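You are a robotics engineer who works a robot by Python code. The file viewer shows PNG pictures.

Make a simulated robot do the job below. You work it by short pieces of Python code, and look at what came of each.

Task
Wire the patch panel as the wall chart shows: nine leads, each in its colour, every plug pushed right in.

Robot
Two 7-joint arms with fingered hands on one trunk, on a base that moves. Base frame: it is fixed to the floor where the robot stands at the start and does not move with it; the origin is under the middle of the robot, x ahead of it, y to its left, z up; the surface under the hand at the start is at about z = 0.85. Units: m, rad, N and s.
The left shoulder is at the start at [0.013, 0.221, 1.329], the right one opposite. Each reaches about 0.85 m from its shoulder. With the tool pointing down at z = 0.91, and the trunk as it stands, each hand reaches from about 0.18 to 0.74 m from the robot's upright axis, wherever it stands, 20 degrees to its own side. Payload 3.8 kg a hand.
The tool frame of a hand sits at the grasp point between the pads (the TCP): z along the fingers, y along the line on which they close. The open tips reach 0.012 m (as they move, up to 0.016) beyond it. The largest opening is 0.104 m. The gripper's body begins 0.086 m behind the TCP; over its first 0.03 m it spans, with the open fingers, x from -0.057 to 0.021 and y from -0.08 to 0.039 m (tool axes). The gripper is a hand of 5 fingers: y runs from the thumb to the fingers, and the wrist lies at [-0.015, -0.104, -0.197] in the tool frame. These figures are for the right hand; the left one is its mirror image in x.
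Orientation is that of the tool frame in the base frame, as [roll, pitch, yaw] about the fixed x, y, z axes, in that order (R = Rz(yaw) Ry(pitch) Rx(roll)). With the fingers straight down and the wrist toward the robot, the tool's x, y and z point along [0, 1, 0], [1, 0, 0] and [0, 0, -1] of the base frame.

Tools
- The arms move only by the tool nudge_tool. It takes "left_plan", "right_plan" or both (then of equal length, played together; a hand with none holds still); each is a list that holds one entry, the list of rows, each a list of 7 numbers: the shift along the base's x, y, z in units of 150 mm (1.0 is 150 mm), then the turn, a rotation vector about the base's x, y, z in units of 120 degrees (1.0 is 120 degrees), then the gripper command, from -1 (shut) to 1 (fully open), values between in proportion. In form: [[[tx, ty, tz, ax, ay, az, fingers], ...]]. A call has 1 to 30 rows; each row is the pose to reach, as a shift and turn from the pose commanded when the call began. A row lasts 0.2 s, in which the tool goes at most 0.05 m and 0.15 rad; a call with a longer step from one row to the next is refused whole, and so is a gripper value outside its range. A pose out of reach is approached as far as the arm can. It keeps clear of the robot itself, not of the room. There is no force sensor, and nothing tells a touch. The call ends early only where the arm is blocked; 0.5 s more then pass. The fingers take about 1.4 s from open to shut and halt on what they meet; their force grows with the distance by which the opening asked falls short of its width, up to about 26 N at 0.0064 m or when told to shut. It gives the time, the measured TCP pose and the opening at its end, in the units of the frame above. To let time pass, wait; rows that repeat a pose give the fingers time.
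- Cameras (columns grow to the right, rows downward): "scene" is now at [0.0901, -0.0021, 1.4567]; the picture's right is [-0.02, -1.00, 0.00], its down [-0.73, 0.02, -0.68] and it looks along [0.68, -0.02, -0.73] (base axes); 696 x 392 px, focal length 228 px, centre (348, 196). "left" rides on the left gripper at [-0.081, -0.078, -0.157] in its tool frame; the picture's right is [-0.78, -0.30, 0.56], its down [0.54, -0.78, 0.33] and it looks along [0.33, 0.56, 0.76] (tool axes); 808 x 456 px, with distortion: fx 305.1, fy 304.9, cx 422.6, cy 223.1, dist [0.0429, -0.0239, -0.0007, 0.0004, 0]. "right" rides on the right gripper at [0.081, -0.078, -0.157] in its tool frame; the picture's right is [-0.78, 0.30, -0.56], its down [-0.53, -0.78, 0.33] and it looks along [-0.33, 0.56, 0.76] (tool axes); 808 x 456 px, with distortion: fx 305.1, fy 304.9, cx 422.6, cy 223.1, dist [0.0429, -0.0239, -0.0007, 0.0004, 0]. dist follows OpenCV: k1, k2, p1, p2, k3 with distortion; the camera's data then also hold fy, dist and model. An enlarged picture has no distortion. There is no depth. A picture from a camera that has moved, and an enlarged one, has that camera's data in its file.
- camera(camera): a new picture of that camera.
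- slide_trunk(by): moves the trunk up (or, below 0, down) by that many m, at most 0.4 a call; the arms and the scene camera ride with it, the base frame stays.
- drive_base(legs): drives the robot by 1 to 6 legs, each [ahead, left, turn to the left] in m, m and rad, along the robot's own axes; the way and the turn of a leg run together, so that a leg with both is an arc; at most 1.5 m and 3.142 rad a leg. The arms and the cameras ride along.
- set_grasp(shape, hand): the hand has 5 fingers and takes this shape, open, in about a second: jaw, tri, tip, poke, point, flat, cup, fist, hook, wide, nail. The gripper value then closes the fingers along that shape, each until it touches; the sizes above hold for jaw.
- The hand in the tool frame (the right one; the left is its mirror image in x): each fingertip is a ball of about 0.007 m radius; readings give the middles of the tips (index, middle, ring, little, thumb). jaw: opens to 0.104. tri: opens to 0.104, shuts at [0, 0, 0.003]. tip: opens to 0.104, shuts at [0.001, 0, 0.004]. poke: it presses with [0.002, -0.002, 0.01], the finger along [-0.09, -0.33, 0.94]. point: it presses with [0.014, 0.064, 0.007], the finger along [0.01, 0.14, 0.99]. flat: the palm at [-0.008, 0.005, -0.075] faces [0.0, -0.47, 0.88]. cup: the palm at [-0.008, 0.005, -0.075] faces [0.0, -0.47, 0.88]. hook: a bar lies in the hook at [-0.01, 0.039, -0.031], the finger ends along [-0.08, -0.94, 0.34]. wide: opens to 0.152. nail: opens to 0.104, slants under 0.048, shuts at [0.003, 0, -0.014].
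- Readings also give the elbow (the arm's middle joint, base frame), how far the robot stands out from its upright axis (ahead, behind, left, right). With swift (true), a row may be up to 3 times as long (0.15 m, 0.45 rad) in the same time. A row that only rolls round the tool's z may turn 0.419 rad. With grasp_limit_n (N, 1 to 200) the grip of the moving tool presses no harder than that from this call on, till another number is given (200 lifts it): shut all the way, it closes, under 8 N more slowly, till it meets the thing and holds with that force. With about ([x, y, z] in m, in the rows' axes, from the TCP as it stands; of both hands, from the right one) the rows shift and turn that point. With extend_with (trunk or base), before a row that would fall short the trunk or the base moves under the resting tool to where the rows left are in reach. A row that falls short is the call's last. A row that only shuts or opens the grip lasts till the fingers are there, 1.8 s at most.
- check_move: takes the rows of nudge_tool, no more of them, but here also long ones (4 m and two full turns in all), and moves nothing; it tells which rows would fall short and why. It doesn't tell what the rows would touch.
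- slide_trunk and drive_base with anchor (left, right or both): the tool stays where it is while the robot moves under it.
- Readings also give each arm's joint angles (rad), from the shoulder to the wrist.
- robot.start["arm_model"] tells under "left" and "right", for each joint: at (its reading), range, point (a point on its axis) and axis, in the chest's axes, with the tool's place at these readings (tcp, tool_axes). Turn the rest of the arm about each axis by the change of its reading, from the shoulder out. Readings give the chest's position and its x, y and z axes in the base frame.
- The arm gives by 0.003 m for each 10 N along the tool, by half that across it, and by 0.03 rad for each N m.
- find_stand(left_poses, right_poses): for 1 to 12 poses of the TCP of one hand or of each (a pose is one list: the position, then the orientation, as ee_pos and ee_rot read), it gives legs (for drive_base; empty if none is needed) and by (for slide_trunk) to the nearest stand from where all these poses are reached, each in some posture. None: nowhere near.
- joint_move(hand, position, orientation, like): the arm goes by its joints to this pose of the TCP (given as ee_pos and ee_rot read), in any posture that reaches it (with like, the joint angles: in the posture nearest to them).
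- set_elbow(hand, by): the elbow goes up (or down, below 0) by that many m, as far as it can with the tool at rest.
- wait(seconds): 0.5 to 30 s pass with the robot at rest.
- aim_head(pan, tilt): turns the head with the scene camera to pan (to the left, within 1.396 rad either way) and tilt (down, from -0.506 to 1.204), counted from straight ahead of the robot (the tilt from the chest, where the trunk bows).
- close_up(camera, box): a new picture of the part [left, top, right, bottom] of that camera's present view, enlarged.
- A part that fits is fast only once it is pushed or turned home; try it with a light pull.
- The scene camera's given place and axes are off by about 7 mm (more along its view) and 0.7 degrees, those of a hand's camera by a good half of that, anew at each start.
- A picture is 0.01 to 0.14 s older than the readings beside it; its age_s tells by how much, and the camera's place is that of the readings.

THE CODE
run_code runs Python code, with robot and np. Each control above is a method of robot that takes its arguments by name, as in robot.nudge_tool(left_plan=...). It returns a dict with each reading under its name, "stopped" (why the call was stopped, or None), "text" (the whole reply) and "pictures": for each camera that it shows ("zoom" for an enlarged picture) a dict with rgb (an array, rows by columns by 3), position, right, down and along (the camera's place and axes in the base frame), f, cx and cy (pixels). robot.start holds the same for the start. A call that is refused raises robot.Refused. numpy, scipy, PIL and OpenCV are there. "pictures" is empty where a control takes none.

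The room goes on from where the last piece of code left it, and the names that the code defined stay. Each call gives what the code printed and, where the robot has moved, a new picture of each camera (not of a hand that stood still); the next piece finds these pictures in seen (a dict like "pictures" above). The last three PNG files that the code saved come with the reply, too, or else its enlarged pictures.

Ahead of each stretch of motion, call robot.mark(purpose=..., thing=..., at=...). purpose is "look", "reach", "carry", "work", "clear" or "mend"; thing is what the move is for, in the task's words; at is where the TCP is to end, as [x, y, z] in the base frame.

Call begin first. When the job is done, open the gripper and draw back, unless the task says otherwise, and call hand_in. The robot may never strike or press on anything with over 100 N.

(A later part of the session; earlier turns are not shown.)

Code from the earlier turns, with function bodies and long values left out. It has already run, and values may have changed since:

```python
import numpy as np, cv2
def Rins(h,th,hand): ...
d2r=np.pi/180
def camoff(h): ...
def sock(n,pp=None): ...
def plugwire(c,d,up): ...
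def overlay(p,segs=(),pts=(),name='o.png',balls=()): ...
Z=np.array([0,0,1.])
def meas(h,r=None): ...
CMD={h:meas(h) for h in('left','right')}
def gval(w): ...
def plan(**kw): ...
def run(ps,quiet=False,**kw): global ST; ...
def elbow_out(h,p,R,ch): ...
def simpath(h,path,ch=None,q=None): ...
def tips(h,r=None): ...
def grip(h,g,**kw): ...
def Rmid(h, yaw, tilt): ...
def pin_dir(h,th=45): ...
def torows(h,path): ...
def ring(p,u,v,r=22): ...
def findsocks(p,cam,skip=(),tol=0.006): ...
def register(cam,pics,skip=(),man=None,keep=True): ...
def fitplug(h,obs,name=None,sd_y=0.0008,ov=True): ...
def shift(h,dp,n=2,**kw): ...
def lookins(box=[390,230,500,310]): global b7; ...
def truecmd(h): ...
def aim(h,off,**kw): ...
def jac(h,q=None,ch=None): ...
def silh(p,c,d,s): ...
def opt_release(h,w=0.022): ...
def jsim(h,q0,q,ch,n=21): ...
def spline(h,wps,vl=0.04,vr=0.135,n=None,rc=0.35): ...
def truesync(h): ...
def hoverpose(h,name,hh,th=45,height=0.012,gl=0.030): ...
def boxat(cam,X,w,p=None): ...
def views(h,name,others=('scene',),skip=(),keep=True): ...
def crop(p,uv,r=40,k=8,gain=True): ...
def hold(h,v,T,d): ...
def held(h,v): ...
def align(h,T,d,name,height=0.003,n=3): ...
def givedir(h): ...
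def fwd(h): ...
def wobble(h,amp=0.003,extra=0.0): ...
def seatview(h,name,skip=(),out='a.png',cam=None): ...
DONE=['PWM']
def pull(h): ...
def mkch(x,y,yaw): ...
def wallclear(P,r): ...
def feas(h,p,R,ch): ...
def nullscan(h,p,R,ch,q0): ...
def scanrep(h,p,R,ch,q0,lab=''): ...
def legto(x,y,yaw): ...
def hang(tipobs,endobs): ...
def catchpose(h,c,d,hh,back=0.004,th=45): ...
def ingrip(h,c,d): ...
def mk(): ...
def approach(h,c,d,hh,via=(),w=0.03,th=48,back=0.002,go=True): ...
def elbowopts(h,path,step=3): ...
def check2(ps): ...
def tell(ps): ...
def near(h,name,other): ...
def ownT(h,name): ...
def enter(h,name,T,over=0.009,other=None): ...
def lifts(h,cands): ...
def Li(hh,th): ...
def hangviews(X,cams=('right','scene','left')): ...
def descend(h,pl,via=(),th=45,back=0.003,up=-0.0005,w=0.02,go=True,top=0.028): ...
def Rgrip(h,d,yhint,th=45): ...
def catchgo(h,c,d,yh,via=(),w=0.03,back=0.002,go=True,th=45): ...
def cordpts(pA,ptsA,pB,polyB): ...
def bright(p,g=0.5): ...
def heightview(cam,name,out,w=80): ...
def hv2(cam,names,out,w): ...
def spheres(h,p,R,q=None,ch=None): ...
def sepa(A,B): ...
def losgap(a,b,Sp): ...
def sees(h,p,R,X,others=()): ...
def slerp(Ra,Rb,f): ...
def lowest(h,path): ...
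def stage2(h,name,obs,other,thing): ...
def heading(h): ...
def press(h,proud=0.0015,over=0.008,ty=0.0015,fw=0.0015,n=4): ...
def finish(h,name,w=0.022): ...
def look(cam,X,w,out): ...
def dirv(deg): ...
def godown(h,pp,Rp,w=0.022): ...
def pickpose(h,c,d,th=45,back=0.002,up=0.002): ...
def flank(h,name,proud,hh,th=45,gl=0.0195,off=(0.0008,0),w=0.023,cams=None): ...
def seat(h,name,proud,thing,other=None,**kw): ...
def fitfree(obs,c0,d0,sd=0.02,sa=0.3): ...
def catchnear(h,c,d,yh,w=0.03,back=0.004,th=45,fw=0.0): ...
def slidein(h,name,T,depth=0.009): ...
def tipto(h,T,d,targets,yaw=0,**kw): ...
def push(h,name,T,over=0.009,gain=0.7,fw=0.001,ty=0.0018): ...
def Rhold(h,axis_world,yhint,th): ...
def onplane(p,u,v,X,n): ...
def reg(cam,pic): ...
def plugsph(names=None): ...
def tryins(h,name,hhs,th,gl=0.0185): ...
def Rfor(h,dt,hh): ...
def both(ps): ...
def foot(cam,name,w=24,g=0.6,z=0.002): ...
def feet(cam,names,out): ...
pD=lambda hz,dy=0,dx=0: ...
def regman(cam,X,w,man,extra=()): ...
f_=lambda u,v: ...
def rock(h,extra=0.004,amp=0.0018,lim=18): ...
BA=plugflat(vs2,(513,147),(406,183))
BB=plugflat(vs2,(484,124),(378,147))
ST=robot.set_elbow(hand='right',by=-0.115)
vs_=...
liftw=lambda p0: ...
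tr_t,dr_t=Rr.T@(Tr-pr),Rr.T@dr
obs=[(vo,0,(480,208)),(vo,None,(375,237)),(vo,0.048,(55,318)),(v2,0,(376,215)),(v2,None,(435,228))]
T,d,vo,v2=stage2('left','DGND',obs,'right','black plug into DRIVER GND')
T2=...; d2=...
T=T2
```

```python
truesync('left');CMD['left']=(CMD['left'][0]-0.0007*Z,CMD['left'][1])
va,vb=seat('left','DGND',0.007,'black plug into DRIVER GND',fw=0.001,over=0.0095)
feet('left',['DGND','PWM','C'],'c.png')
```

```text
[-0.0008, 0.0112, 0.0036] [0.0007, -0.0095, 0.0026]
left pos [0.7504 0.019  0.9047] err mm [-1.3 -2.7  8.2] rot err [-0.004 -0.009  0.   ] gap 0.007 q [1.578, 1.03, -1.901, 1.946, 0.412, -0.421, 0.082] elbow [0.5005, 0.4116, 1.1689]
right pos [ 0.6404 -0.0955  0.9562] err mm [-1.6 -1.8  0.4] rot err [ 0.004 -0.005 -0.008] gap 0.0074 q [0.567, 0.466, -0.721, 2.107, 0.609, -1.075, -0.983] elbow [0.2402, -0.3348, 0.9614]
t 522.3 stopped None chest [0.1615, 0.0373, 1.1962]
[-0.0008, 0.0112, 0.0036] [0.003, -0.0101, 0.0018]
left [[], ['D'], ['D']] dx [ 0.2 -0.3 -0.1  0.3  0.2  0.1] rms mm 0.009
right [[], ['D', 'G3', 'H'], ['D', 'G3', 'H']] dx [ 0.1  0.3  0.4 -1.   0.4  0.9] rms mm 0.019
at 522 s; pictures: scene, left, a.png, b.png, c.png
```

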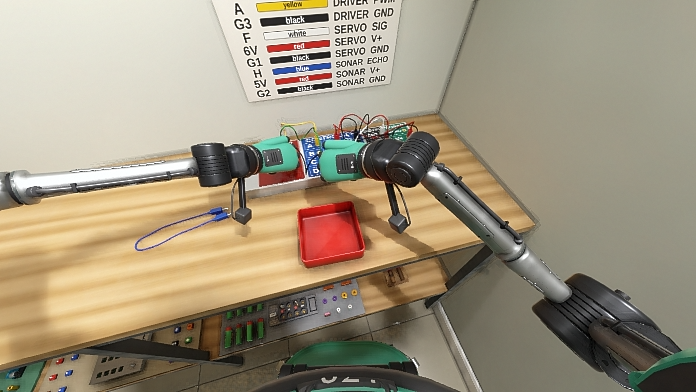

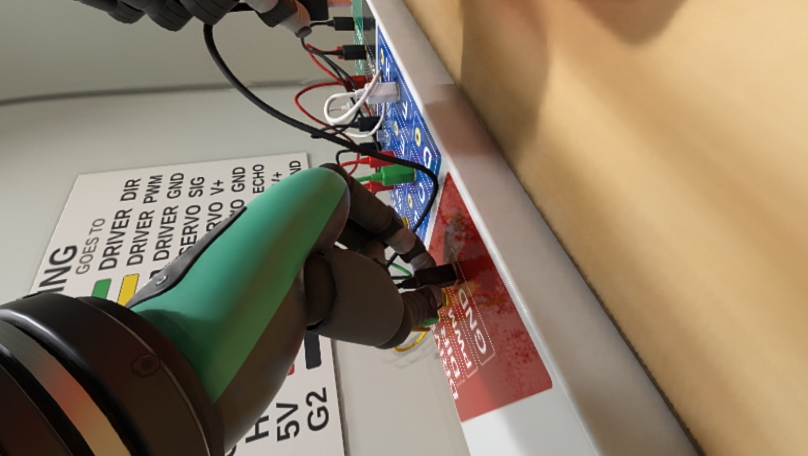

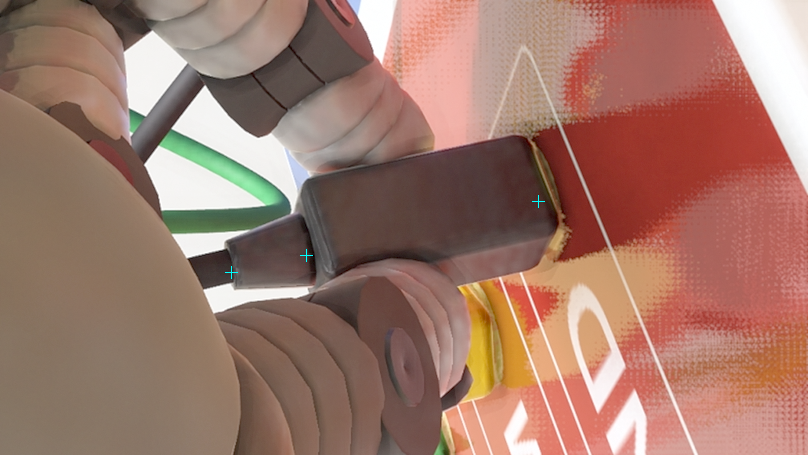

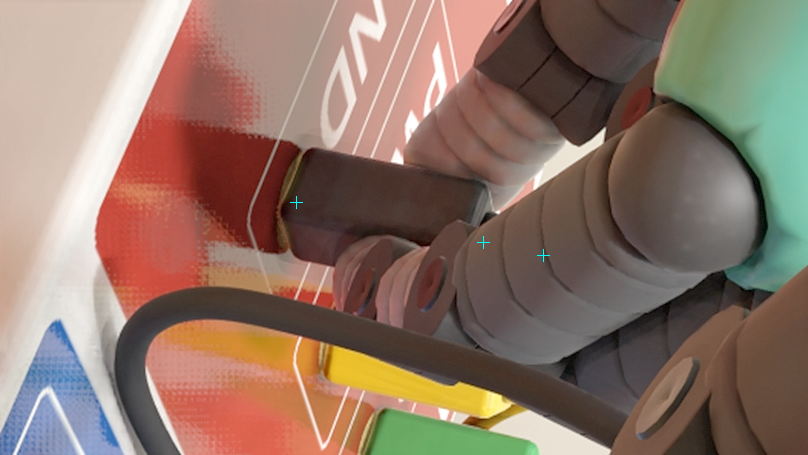

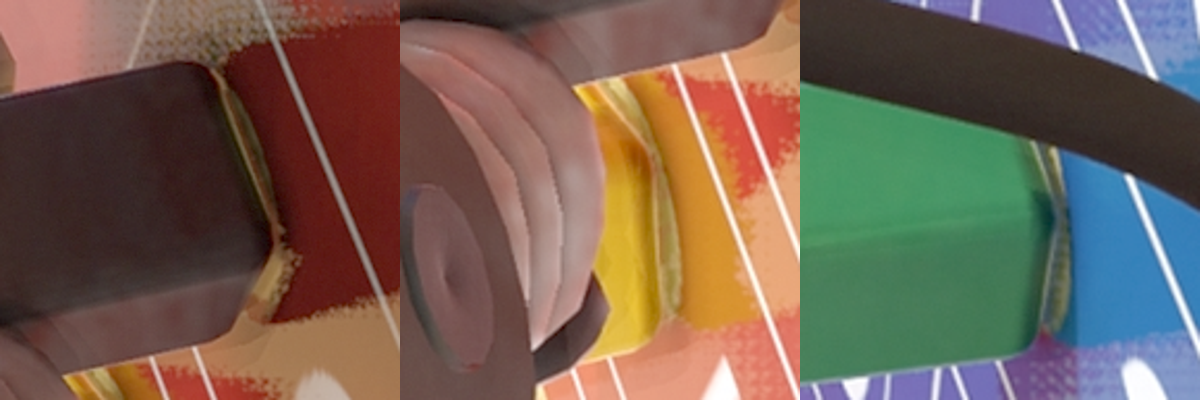

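```python
robot.mark(purpose='work',thing='light pull on the black plug in DRIVER GND',at=list(map(float,meas('left')[0]+0.005*Z)))
pull('left');print(ST['left_fingertips'][0],ST['left_fingertips'][4])
va=heightview('left','DGND','a.png',135);feet('left',['DGND','PWM','C'],'b.png');feet('right',['DGND','PWM'],'c.png')
```

```text
left pos [0.7519 0.0187 0.9085] err mm [ 1.1 -1.  -1.7] rot err [0.005 0.004 0.006] gap 0.0061 q [1.613, 1.026, -1.918, 1.953, 0.468, -0.435, 0.054] elbow [0.5, 0.4159, 1.1736]
right pos [ 0.6422 -0.094   0.9577] err mm [ 0.2 -0.3  1.9] rot err [ 0.004 -0.004 -0.007] gap 0.0074 q [0.569, 0.466, -0.721, 2.108, 0.609, -1.077, -0.983] elbow [0.2411, -0.3354, 0.9625]
t 523.4 stopped None chest [0.1651, 0.0366, 1.1959]
[-0.0008, 0.0112, 0.0036] [-0.0005, -0.0104, 0.0029]
left [[], ['B', 'D', 'H'], ['D']] dx [-0.2  0.9  0.1  0.1 -0.  -0.4] rms mm 0.014
at 523 s; pictures: scene, left, a.png, b.png, c.png
```

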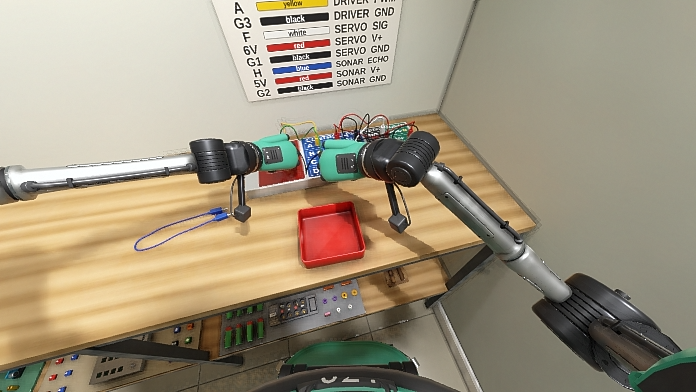

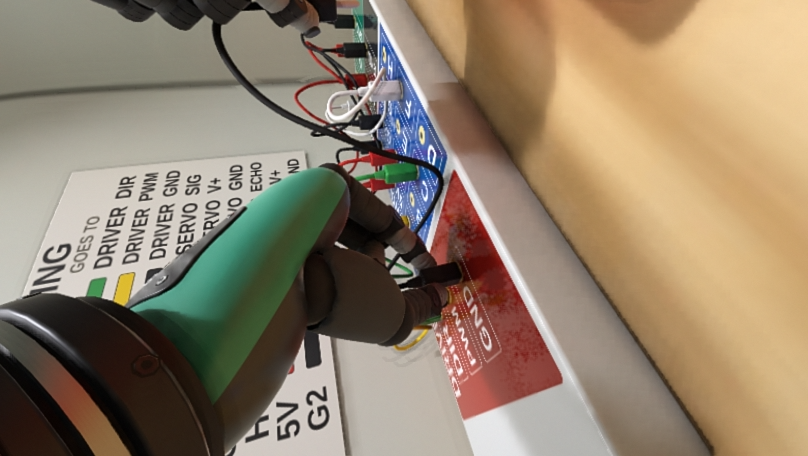

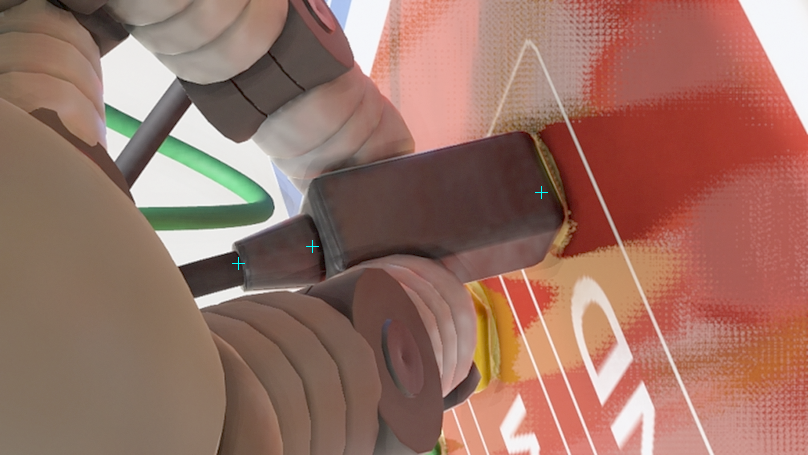

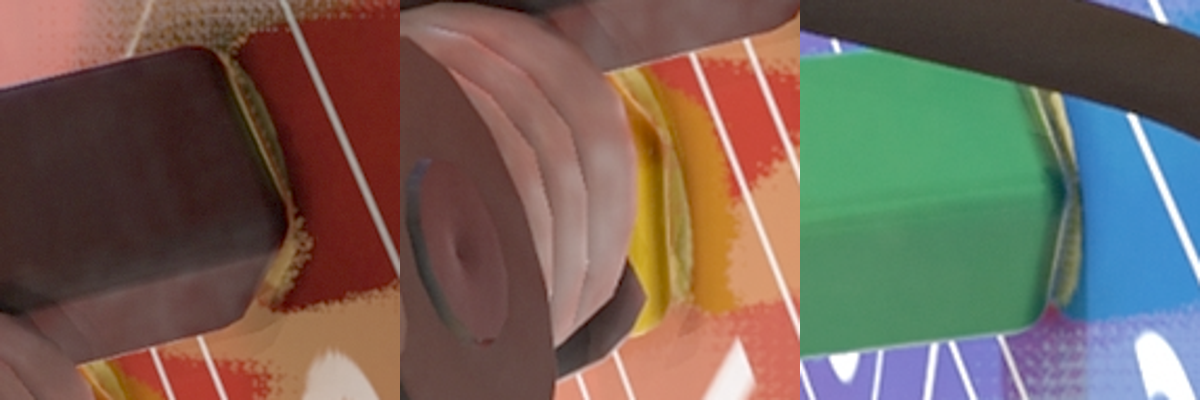

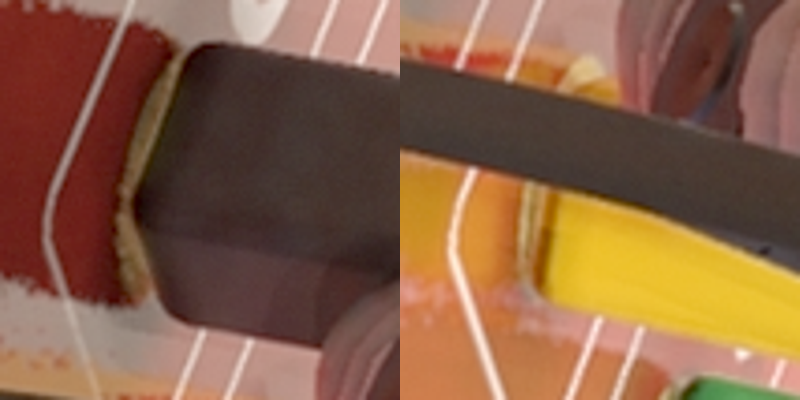

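```python
DONE.append('DGND')
R3=Rfor('right',dr_t,0);p3=sock('G3')+0.012*Z-R3@tr_t
q3=simpath('right',spline('right',[(p3,R3,None)]))[-1][0];SR=spheres('right',p3,R3,q=q3);P=plugsph()
ppB,RpB=pickpose('left',*BA,th=47,back=0.004,up=0.001)
for dz in (0.042,0.1): print('blue hover',[round(sees('left',ppB+dz*Z,RpB,sock('G3')+k*Z,[SR,P]),3) for k in(0,0.012,0.025)])
print('scene',[round(min(losgap(np.array(vs_['position']),sock('G3')+k*Z,s) for s in(SR,P)),3) for k in(0,0.012,0.025)])
for hh in (-40,-20,-5):
  RL=Li(hh,47)
  for x in (0.62,0.66,0.70):
    for y in (-0.02,0.03,0.08):
      for z in (0.96,1.0):
        p=np.array([x,y,z]);s=min(sees('left',p,RL,sock('G3')+k*Z,[SR,P]) for k in(0,0.014,0.02))
        if s>0.003: print(hh,x,y,z,round(s,3),round(sepa(spheres('left',p,RL),SR),3),round(np.linalg.norm(p+RL@camoff('left')-sock('G3')),3))
```

```text
blue hover [np.float64(0.002), np.float64(0.006), -1]
blue hover [np.float64(0.005), np.float64(0.006), np.float64(0.007)]
scene [np.float64(0.022), np.float64(0.015), np.float64(0.007)]
-40 0.7 -0.02 1.0 0.005 0.113 0.397
-40 0.7 0.03 1.0 0.005 0.163 0.441
-40 0.7 0.08 1.0 0.006 0.212 0.486
-20 0.62 -0.02 1.0 0.007 0.133 0.428
-20 0.66 -0.02 1.0 0.004 0.118 0.406
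-5 0.62 -0.02 0.96 0.007 0.131 0.407
-5 0.62 -0.02 1.0 0.015 0.129 0.421
-5 0.62 0.03 0.96 0.008 0.175 0.441
-5 0.62 0.03 1.0 0.009 0.174 0.454
-5 0.62 0.08 0.96 0.004 0.219 0.478
-5 0.62 0.08 1.0 0.004 0.221 0.49
-5 0.66 -0.02 0.96 0.009 0.112 0.38
-5 0.66 -0.02 1.0 0.011 0.113 0.395
-5 0.66 0.03 0.96 0.003 0.157 0.417
-5 0.66 0.03 1.0 0.005 0.162 0.43
-5 0.7 -0.02 0.96 0.004 0.098 0.356
-5 0.7 -0.02 1.0 0.008 0.105 0.372
at 523 s; pictures: none, as the robot has not moved
```

```python
robot.mark(purpose='clear',thing='black plug in DRIVER GND',at=[0.645,0.03,0.985])
grip('left',gval(0.022),quiet=True,grasp_limit_n=14);truesync('left');truesync('right')
p0,R0=CMD['left']
robot.mark(purpose='carry',thing='black lead to socket G3',at=list(map(float,p3)))
ps=plan(left=[(p0-0.04*R0[:,2]+0.008*Z,R0,None),([0.645,0.03,0.985],Li(-4,47),gval(0.02))],
        right=[([0.645,-0.185,0.975],R3,None),(p3+[-0.015,0,0.03],R3,None),(p3,R3,None)],vl=0.028)
if tell(ps):
    both(ps);run(ps)
    print(ST['right_fingertips'][0],ST['right_fingertips'][4])
    vo,v2,v3=views('right','G3',others=('left','scene'),skip=DONE+['G3'])
```

```text
every row is in reach
left 9 rows | sim err 0.000 clear 0.078 at 0 [0.4989 0.4159 1.1764] end q [ 1.76  1.25 -1.91  2.42  0.55 -0.68  0.03] elbow [0.4576 0.4606 1.1953]
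right 9 rows | sim err 0.000 clear 0.037 at 3 [ 0.2186 -0.3912  1.0024] end q [ 0.8   0.46 -0.61  1.47  1.39 -0.99 -1.74] elbow [ 0.2869 -0.3513  1.0049]
[ 0.642 -0.107  0.958] [0.746 0.019 0.917] dist 0.168 sep 0.073 clr 0.082 [ 0.58  0.51 -0.69  2.09  0.72 -1.05 -1.05]
[ 0.643 -0.132  0.964] [0.735 0.02  0.929] dist 0.181 sep 0.092 clr 0.061 [ 0.59  0.59 -0.63  2.07  0.94 -1.   -1.18]
[ 0.644 -0.158  0.969] [0.723 0.021 0.941] dist 0.198 sep 0.113 clr 0.044 [ 0.59  0.66 -0.57  2.02  1.15 -0.98 -1.32]
[ 0.65  -0.179  0.973] [0.711 0.022 0.951] dist 0.211 sep 0.130 clr 0.037 [ 0.61  0.69 -0.54  1.94  1.32 -0.99 -1.46]
[ 0.669 -0.187  0.972] [0.696 0.024 0.959] dist 0.212 sep 0.132 clr 0.043 [ 0.66  0.65 -0.54  1.84  1.37 -1.01 -1.54]
[ 0.695 -0.188  0.968] [0.682 0.025 0.966] dist 0.214 sep 0.134 clr 0.055 [ 0.73  0.59 -0.57  1.73  1.37 -1.02 -1.58]
[ 0.719 -0.19   0.962] [0.667 0.027 0.974] dist 0.223 sep 0.145 clr 0.066 [ 0.78  0.53 -0.59  1.61  1.38 -1.02 -1.64]
[ 0.736 -0.19   0.946] [0.652 0.029 0.981] dist 0.237 sep 0.157 clr 0.077 [ 0.8   0.48 -0.6   1.51  1.38 -1.   -1.71]
[ 0.741 -0.19   0.934] [0.645 0.03  0.985] dist 0.246 sep 0.164 clr 0.082 [ 0.8   0.46 -0.61  1.47  1.39 -0.99 -1.74]
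left pos [0.645  0.0288 0.9852] err mm [ 0.  -1.2  0.2] rot err [0.005 0.002 0.007] gap 0.0179 q [1.763, 1.25, -1.909, 2.417, 0.543, -0.686, 0.04] elbow [0.4559, 0.4591, 1.1975]
right pos [ 0.7394 -0.1911  0.9347] err mm [-2.  -0.9  0.4] rot err [ 0.002 -0.001 -0.004] gap 0.0074 q [0.777, 0.457, -0.59, 1.484, 1.374, -0.993, -1.74] elbow [0.2858, -0.3528, 1.001]
t 527.1 stopped None chest [0.1636, 0.0367, 1.1986]
[0.0003, 0.0091, 0.0041] [-0.0001, -0.0107, 0.0032]
right [[], ['D', 'E'], ['H']] dx [ 0.   0.6 -0.6 -0.9  0.5  0.2] rms mm 0.027
left [['E', 'H'], ['D', 'H']] dx [ 0.5 -0.6 -0.1 -0.   0.8  0.1] rms mm 0.033
scene [['D', 'E', 'H'], ['H']] dx [-0.2 -0.  -0.1  0.3  0.2  0.6] rms mm 0.052
at 527 s; pictures: scene, right, left, a.png, b.png, c.png
```

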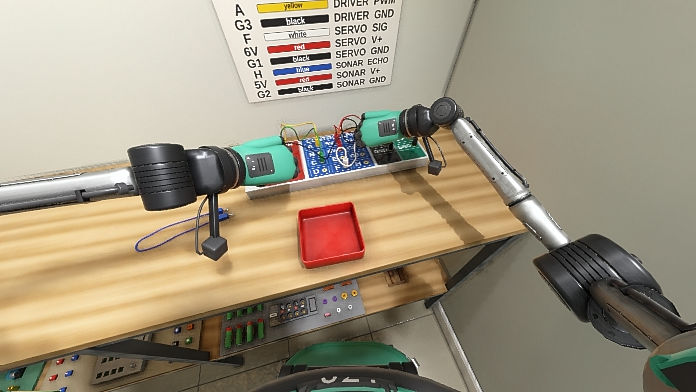

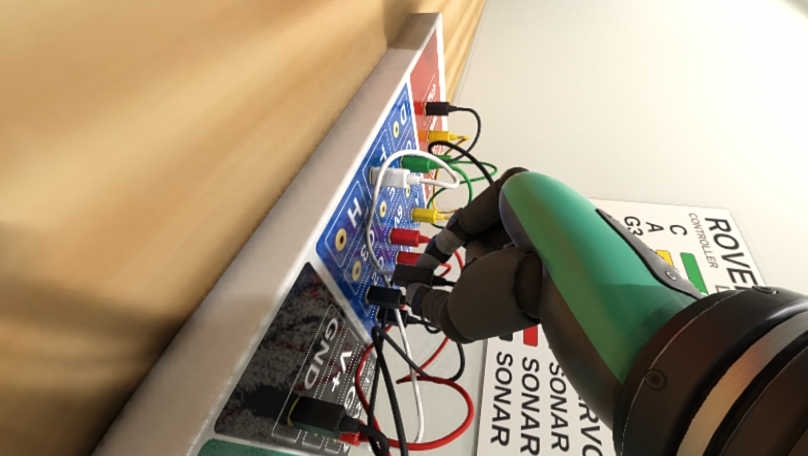

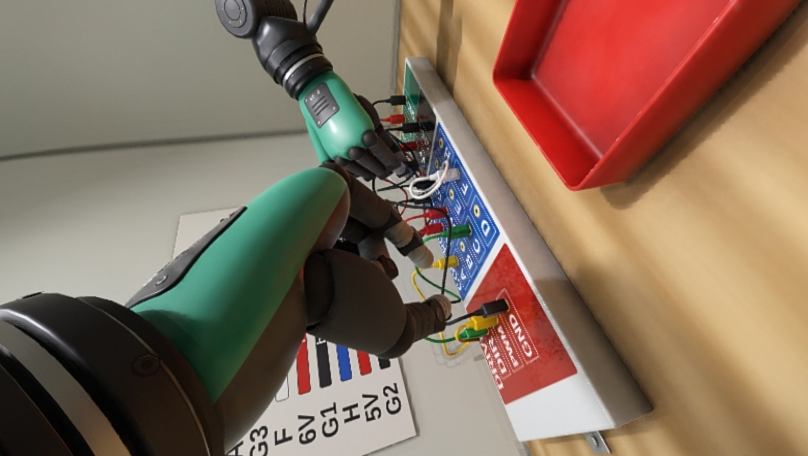

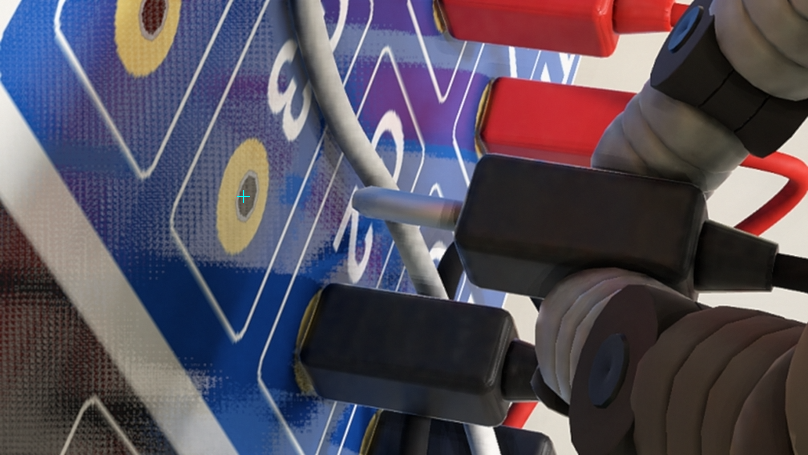

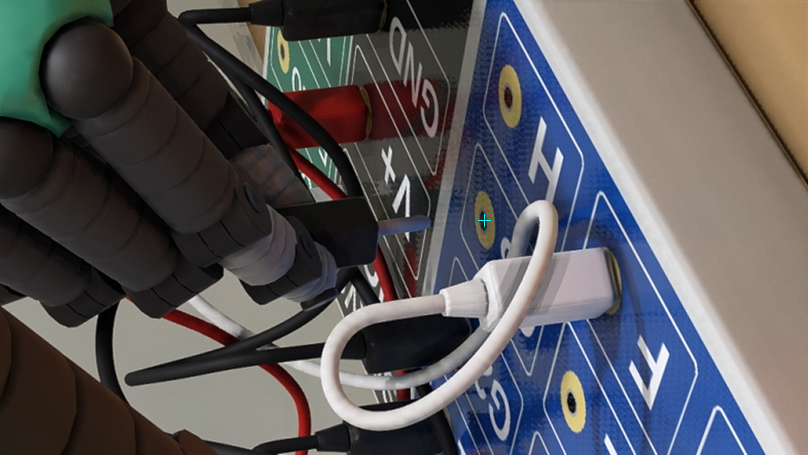

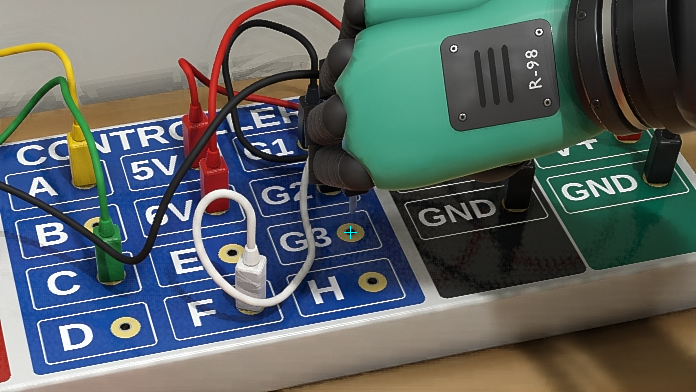

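```python
obs=[(vo,0,(352,200)),(vo,None,(455,215)),(vo,0.048,(776,268)),(v2,0,(431,222)),(v2,None,(380,228))]
T,d,vo,v2=stage2('right','G3',obs,'left','black plug into G3')
```

```text
tip [ 0.7397 -0.1915  0.8995] dir [ 0.003   0.0085 -1.    ] tilt deg 0.5 | tool tip [ 0.0256 -0.0029  0.0239] dir [ 0.7343 -0.0642  0.6758] grip from tip 0.0326 off 0.0000 0.0024 res [ 0.3 -0.5 -0.5 -0.4 -0.  -0.   0.1 -0.1 -1.6  0.1  0.6 -0.1]
offset mm [-2.07  0.77 13.71]
lag [0.0018 0.0009 0.0001]
left pos [0.6453 0.0286 0.985 ] err mm [ 0.3 -1.4  0. ] rot err [0.005 0.002 0.007] gap 0.0179 q [1.763, 1.248, -1.909, 2.416, 0.545, -0.684, 0.04] elbow [0.4559, 0.4591, 1.1975]
right pos [ 0.7412 -0.1927  0.9238] err mm [-0.4 -1.1 -0.2] rot err [ 0.002 -0.001 -0.004] gap 0.0074 q [0.773, 0.45, -0.597, 1.459, 1.368, -0.984, -1.763] elbow [0.2866, -0.3459, 0.9995]
t 528.0 stopped None chest [0.1637, 0.0367, 1.1986]
right [[], ['D', 'E'], ['H']] dx [ 0.9  0.7 -0.4 -2.6  1.2  0.8] rms mm 0.087
left [['E', 'H'], ['D', 'H']] dx [ 0.6 -0.5  0.2 -0.5  1.1  0. ] rms mm 0.028
offset [ 0.19 -0.42  3.14] dir [ 0.0011 -0.0001 -1.    ]
at 528 s; pictures: scene, right, a.png, b.png
```

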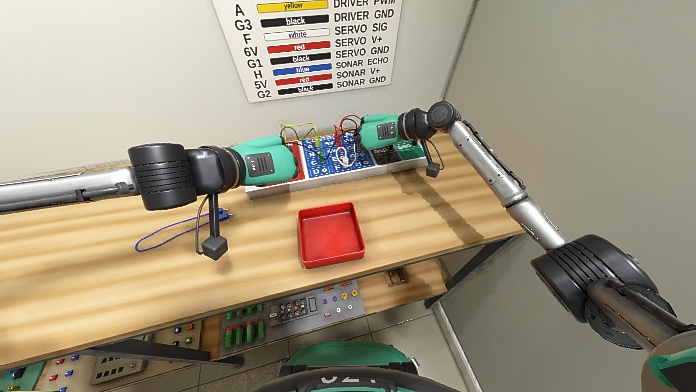

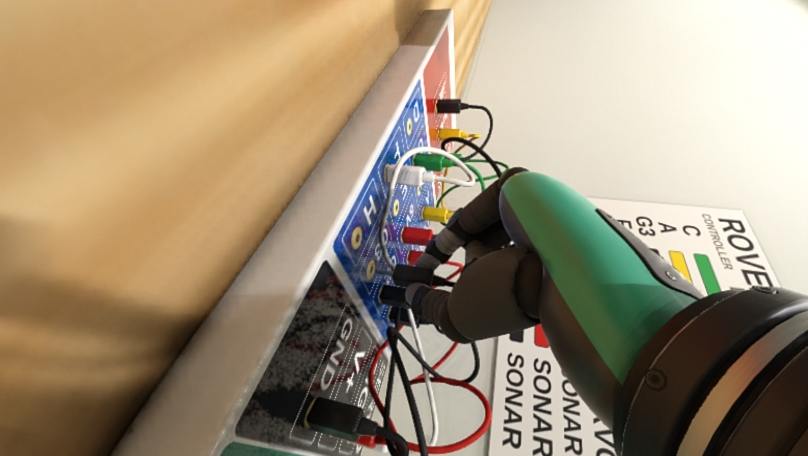

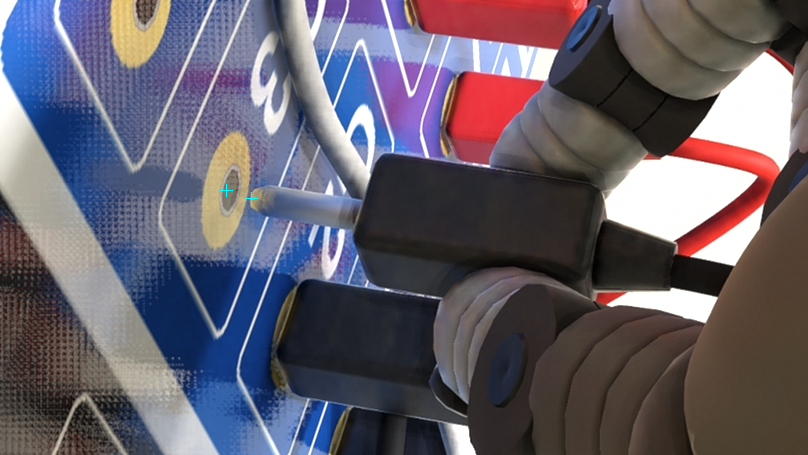

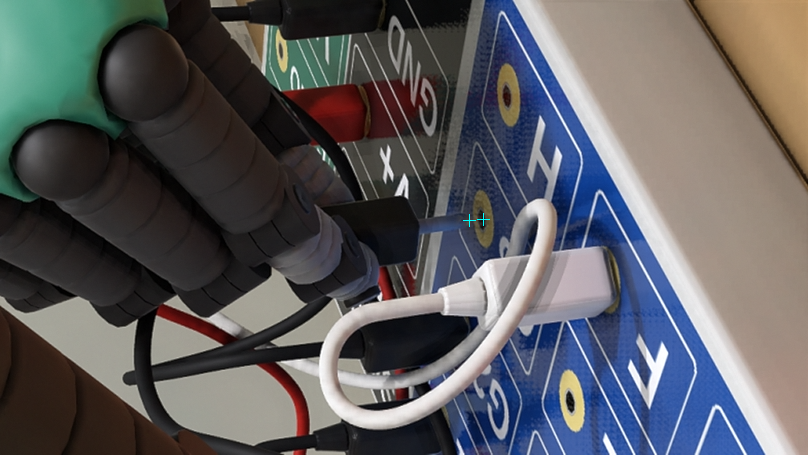

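```python
truesync('right')
push('right','G3',T,over=0.010);print(ST['right_fingertips'][0],ST['right_fingertips'][4])
va=heightview('right','G3','a.png',135);vb=heightview('left','G3','b.png',70);feet('right',['G3','G2','F'],'c.png')
```

```text
give [0.1756 0.0835 1.    ]
left pos [0.6453 0.0301 0.9861] err mm [0.3 0.1 1.1] rot err [0.002 0.    0.006] gap 0.0179 q [1.761, 1.248, -1.911, 2.416, 0.543, -0.684, 0.04] elbow [0.4559, 0.4591, 1.1975]
right pos [ 0.7399 -0.1938  0.904 ] err mm [-0.9  0.4  9.4] rot err [ 0.009 -0.016 -0.005] gap 0.0074 q [0.74, 0.438, -0.593, 1.428, 1.386, -0.951, -1.829] elbow [0.2779, -0.3427, 0.9921]
t 529.8 stopped None chest [0.1611, 0.0383, 1.1975]
[0.0003, 0.0091, 0.0041] [-0.0023, -0.0094, 0.0016]
right [[], ['H'], []] dx [ 0.1  0.9 -0.  -0.6  0.1 -0.1] rms mm 0.006
left [[], ['D', 'E', 'H'], ['D', 'H']] dx [ 0.2  0.6 -0.1 -0.5 -0.1 -0.4] rms mm 0.024
at 530 s; pictures: scene, right, a.png, b.png, c.png
```

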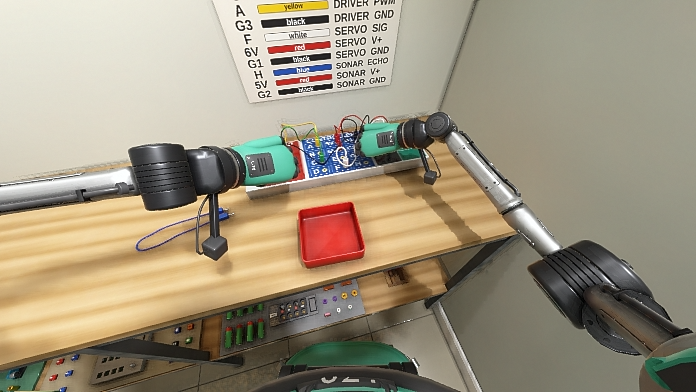

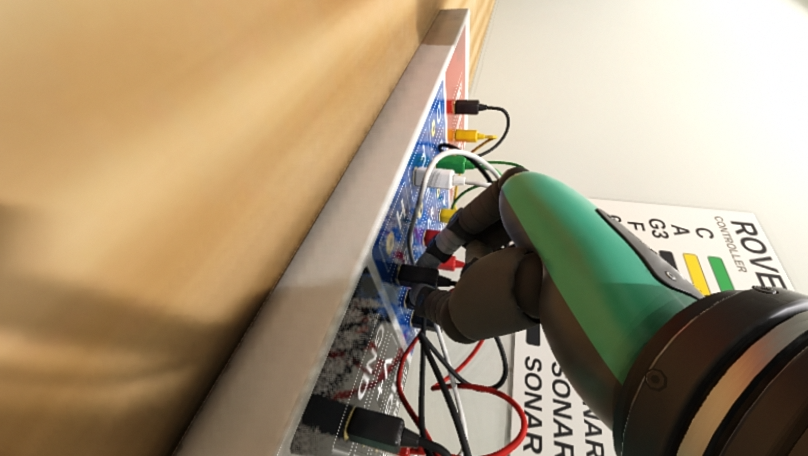

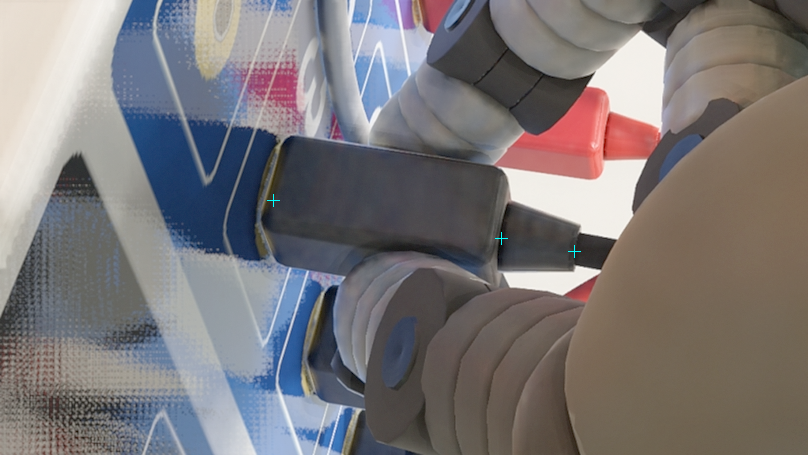

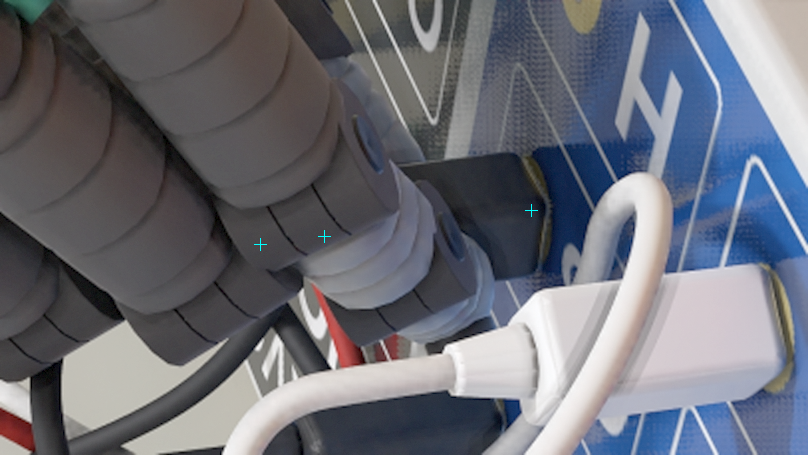

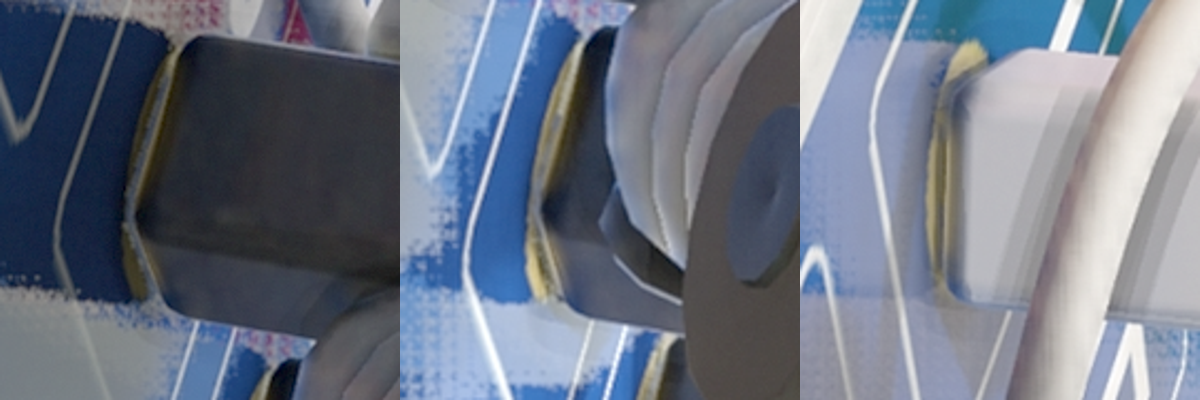

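```python
robot.mark(purpose='work',thing='light pull on the black plug in G3',at=list(map(float,meas('right')[0]+0.005*Z)))
pull('right');print(ST['right_fingertips'][0],ST['right_fingertips'][4])
va=heightview('right','G3','a.png',135);feet('right',['G3','G2','F'],'b.png')
vs2=look('scene',BA[0],116,'c.png');overlay(vs2,plugwire(*BA,Z)+plugwire(*BB,Z),name='c.png')
```

```text
left pos [0.647  0.0295 0.9842] err mm [ 2.  -0.5 -0.8] rot err [0.004 0.003 0.007] gap 0.0179 q [1.763, 1.25, -1.909, 2.417, 0.546, -0.686, 0.04] elbow [0.4559, 0.4591, 1.1975]
right pos [ 0.7411 -0.1932  0.9077] err mm [ 1.4  1.1 -1.5] rot err [ 0.001  0.002 -0.005] gap 0.0073 q [0.752, 0.445, -0.597, 1.44, 1.374, -0.97, -1.798] elbow [0.2811, -0.3467, 0.9958]
t 530.7 stopped None chest [0.1652, 0.0371, 1.1984]
[0.0003, 0.0091, 0.0041] [-0.0002, -0.0106, 0.0019]
right [[], ['D', 'H'], ['H']] dx [-0.1  0.4 -0.9  0.6 -0.2 -0.5] rms mm 0.034
scene [[], ['D', 'E', 'H'], ['E', 'H']] dx [-0.2 -0.  -0.7  0.2  0.2 -0.6] rms mm 0.059
at 531 s; pictures: scene, right, a.png, b.png, c.png
```

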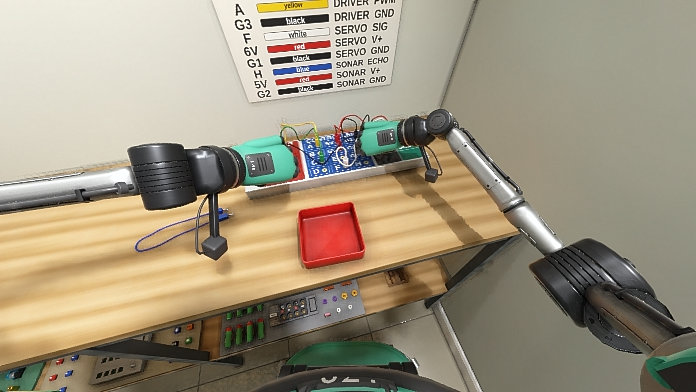

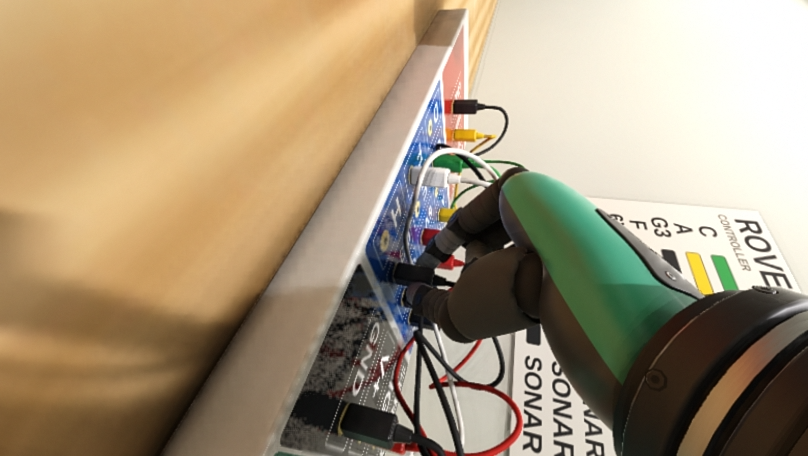

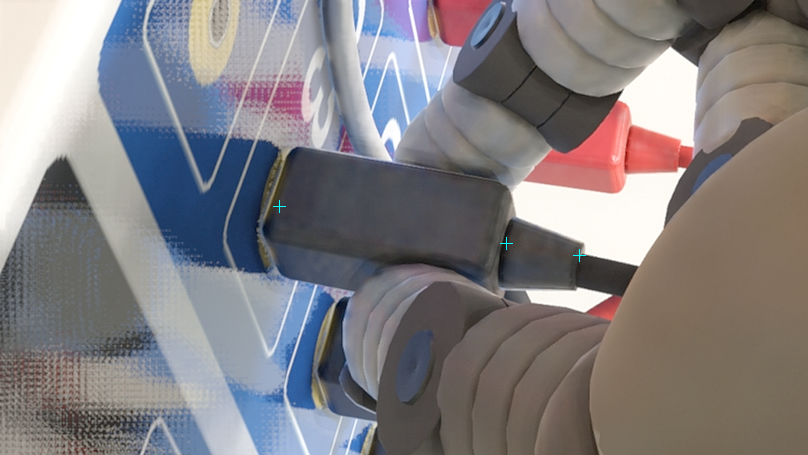

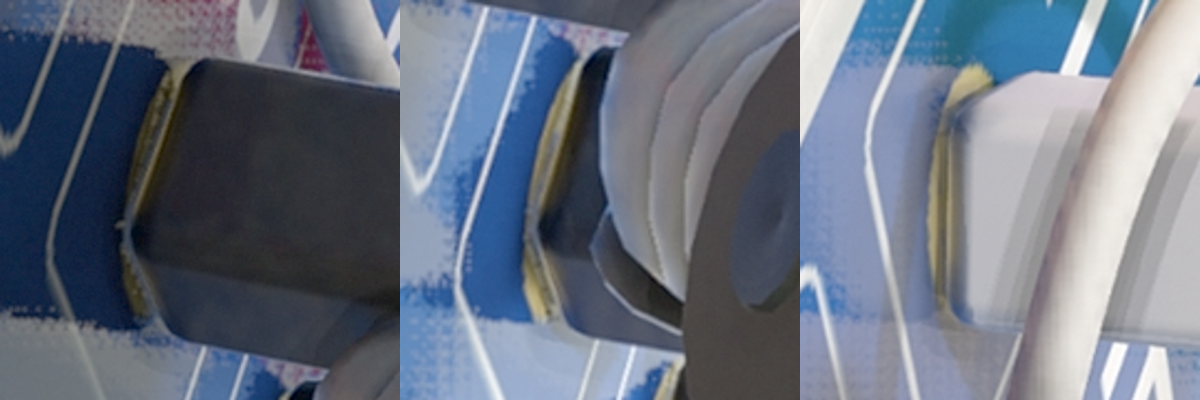

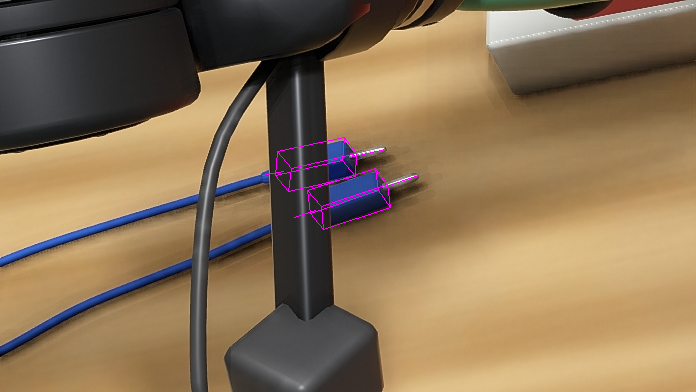

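```python
DONE.append('G3')
pp,Rp=pickpose('left',*BB,th=47,back=0.0052,up=0.001);pp=pp+0.0012*Rp[:,1];print(pp)
truesync('left');truesync('right');p0,R0=CMD['right'];Rl0=CMD['left'][1]
Rw=Rins(-10*d2r,48*d2r,'right');pw=np.array([0.595,-0.15,0.97])
ps=plan(left=[([0.67,0.13,0.985],slerp(Rl0,Rp,0.6),gval(0.016)),(pp+0.08*Z,Rp,None),(pp+0.042*Z,Rp,None)],
        right=[(p0-0.04*R0[:,2]+0.008*Z,R0,gval(0.022)),([0.66,-0.175,0.965],Rw,None),(pw,Rw,gval(0.03))])
print(tell(ps));both(ps)
tryins('left','H',(-30,-20,-10,0,10),48)
tryins('right','ECHO',(-30,-20,-15,-10,-5,0),48)
```

```text
[0.6882 0.216  0.8603]
every row is in reach
left 18 rows | sim err 0.000 clear 0.125 at 17 [0.3382 0.5216 1.1812] end q [ 1.66  1.71 -2.05  2.02  1.8  -0.21  0.48] elbow [0.3382 0.5216 1.1812]
right 18 rows | sim err 0.000 clear 0.036 at 17 [ 0.1835 -0.3909  0.9898] end q [ 0.45  0.73 -0.55  2.27  0.89 -1.   -1.06] elbow [ 0.1835 -0.3909  0.9898]
True
[ 0.736 -0.194  0.913] [0.646 0.035 0.985] dist 0.257 sep 0.171 clr 0.069 [ 0.75  0.46 -0.59  1.47  1.37 -0.98 -1.78]
[ 0.73  -0.194  0.921] [0.649 0.046 0.985] dist 0.261 sep 0.178 clr 0.077 [ 0.74  0.48 -0.59  1.52  1.37 -0.99 -1.75]
[ 0.723 -0.195  0.929] [0.652 0.056 0.985] dist 0.267 sep 0.185 clr 0.073 [ 0.73  0.5  -0.58  1.56  1.37 -0.99 -1.72]
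[ 0.716 -0.194  0.935] [0.654 0.066 0.985] dist 0.272 sep 0.191 clr 0.069 [ 0.72  0.52 -0.58  1.61  1.35 -0.99 -1.68]
[ 0.708 -0.192  0.941] [0.657 0.077 0.985] dist 0.278 sep 0.198 clr 0.064 [ 0.7   0.55 -0.58  1.67  1.32 -0.99 -1.62]
[ 0.7   -0.19   0.946] [0.659 0.087 0.985] dist 0.283 sep 0.206 clr 0.060 [ 0.68  0.57 -0.57  1.72  1.28 -0.98 -1.56]
[ 0.692 -0.188  0.951] [0.662 0.098 0.985] dist 0.289 sep 0.214 clr 0.057 [ 0.67  0.59 -0.58  1.78  1.24 -0.98 -1.5 ]
[ 0.684 -0.185  0.955] [0.665 0.108 0.985] dist 0.295 sep 0.223 clr 0.053 [ 0.65  0.6  -0.58  1.84  1.18 -0.97 -1.42]
[ 0.675 -0.181  0.958] [0.667 0.118 0.985] dist 0.301 sep 0.233 clr 0.051 [ 0.63  0.62 -0.58  1.9   1.13 -0.97 -1.35]
[ 0.666 -0.177  0.961] [0.67  0.129 0.984] dist 0.308 sep 0.245 clr 0.049 [ 0.61  0.63 -0.58  1.96  1.08 -0.97 -1.29]
[ 0.656 -0.174  0.963] [0.673 0.142 0.979] dist 0.316 sep 0.258 clr 0.047 [ 0.59  0.65 -0.58  2.01  1.03 -0.98 -1.24]
[ 0.647 -0.17   0.965] [0.675 0.155 0.972] dist 0.327 sep 0.272 clr 0.045 [ 0.57  0.66 -0.57  2.05  0.99 -0.99 -1.19]
[ 0.638 -0.166  0.966] [0.678 0.169 0.965] dist 0.338 sep 0.286 clr 0.044 [ 0.55  0.67 -0.57  2.1   0.97 -0.99 -1.16]
[ 0.628 -0.163  0.967] [0.681 0.182 0.958] dist 0.349 sep 0.301 clr 0.042 [ 0.53  0.68 -0.57  2.14  0.95 -1.   -1.13]
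[ 0.619 -0.159  0.968] [0.684 0.195 0.951] dist 0.361 sep 0.314 clr 0.040 [ 0.5   0.7  -0.56  2.17  0.93 -1.   -1.11]
[ 0.609 -0.155  0.969] [0.687 0.208 0.943] dist 0.373 sep 0.326 clr 0.038 [ 0.48  0.71 -0.56  2.21  0.92 -1.   -1.09]
[ 0.6   -0.152  0.97 ] [0.688 0.216 0.922] dist 0.381 sep 0.337 clr 0.036 [ 0.46  0.72 -0.55  2.25  0.9  -1.   -1.07]
[ 0.595 -0.15   0.97 ] [0.688 0.216 0.902] dist 0.384 sep 0.340 clr 0.036 [ 0.45  0.73 -0.55  2.27  0.89 -1.   -1.06]
left H -30 err 0.000 clear 0.066 plug gap 0.004 F 5 q [ 1.74  0.44 -2.08  1.58  0.92 -0.11 -0.31] elbow [0.561 0.253 1.2  ]
left H -20 err 0.000 clear 0.066 plug gap 0.011 F 4 q [ 1.59  0.47 -1.89  1.64  0.57 -0.38 -0.02] elbow [0.559 0.26  1.164]
left H -10 err 0.000 clear 0.066 plug gap 0.016 F 4 q [ 1.54  0.43 -1.83  1.66  0.41 -0.6   0.19] elbow [0.558 0.249 1.152]
left H 0 err 0.000 clear 0.066 plug gap 0.020 G3 0 q [ 1.52  0.36 -1.82  1.66  0.35 -0.81  0.35] elbow [0.557 0.229 1.147]
left H 10 err 0.000 clear 0.066 plug gap 0.018 G3 0 q [ 1.51  0.28 -1.81  1.62  0.33 -0.99  0.47] elbow [0.555 0.204 1.144]
right ECHO -30 err 0.000 clear 0.066 plug gap 0.003 NV 4 q [ 0.87  0.46 -0.57  1.2   1.04 -0.77 -1.46] elbow [ 0.302 -0.356  1.02 ]
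right ECHO -20 err 0.000 clear 0.065 plug gap 0.008 NV 4 q [ 0.91  0.45 -0.53  1.08  1.28 -0.86 -1.8 ] elbow [ 0.31  -0.356  1.029]
right ECHO -15 err 0.000 clear 0.051 plug gap 0.008 NV 6 q [ 0.94  0.43 -0.52  1.01  1.38 -0.93 -1.95] elbow [ 0.318 -0.355  1.036]
right ECHO -10 err 0.000 clear 0.037 plug gap 0.006 NV 6 q [ 0.99  0.41 -0.51  0.91  1.45 -1.01 -2.09] elbow [ 0.327 -0.353  1.044]
right ECHO -5 err 0.000 clear 0.025 plug gap 0.004 NV 6 q [ 1.05  0.39 -0.5   0.79  1.51 -1.09 -2.23] elbow [ 0.34  -0.349  1.057]
right ECHO 0 err 0.000 clear 0.012 plug gap 0.002 NV 6 q [ 1.13  0.35 -0.5   0.62  1.56 -1.18 -2.38] elbow [ 0.355 -0.343  1.075]
at 531 s; pictures: scene
```

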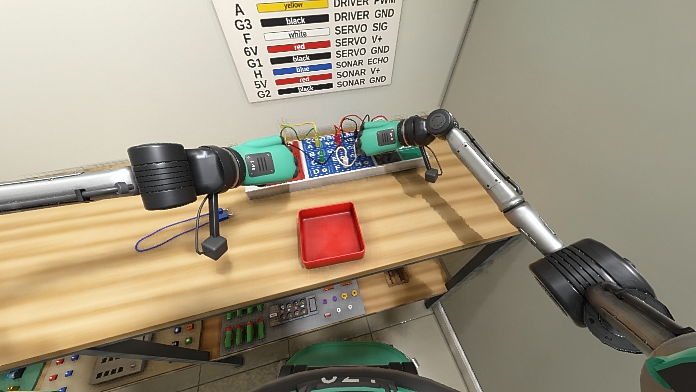

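```python
robot.mark(purpose='clear',thing='black plug in G3',at=list(map(float,pw)))
grip('right',gval(0.022),quiet=True,grasp_limit_n=14);truesync('right');p0,R0=CMD['right']
THING='blue lead'
robot.mark(purpose='reach',thing='first plug of the blue lead',at=list(map(float,pp)))
ps=plan(left=[([0.67,0.13,0.985],slerp(Rl0,Rp,0.6),gval(0.016)),(pp+0.08*Z,Rp,None),(pp+0.042*Z,Rp,None)],
        right=[(p0-0.04*R0[:,2]+0.008*Z,R0,gval(0.022)),([0.66,-0.175,0.965],Rw,None),(pw,Rw,gval(0.03))])
run(ps)
vl_=look('left',BB[0],150,'a.png');overlay(bright(vl_,.7),plugwire(*BB,Z)+plugwire(*BA,Z),balls=[(t,.007) for t in tips('left')],name='a.png')
vs_=look('scene',sock('G3'),160,'b.png')
```

```text
left pos [0.688  0.2168 0.8994] err mm [-0.2  0.8 -2.9] rot err [-0.004  0.003 -0.002] gap 0.0165 q [1.564, 1.709, -1.958, 2.018, 1.88, -0.208, 0.417] elbow [0.3405, 0.5191, 1.1822]
right pos [ 0.5948 -0.1504  0.9703] err mm [-0.2 -0.4  0.3] rot err [ 0.005 -0.006  0.003] gap 0.0286 q [0.457, 0.73, -0.545, 2.269, 0.904, -1.004, -1.054] elbow [0.1867, -0.392, 0.9851]
t 536.1 stopped None chest [0.1645, 0.0375, 1.1941]
left [[], ['B', 'D', 'H'], ['B', 'D', 'H']] dx [-1.4  1.1  0.   1.4 -0.1  0.5] rms mm 0.038
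scene [['D', 'E', 'ECHO'], ['D', 'E'], ['E', 'ECHO']] dx [-0.1 -0.  -0.1  0.3 -0.1 -0.2] rms mm 0.047
at 536 s; pictures: scene, right, left, a.png, b.png
```

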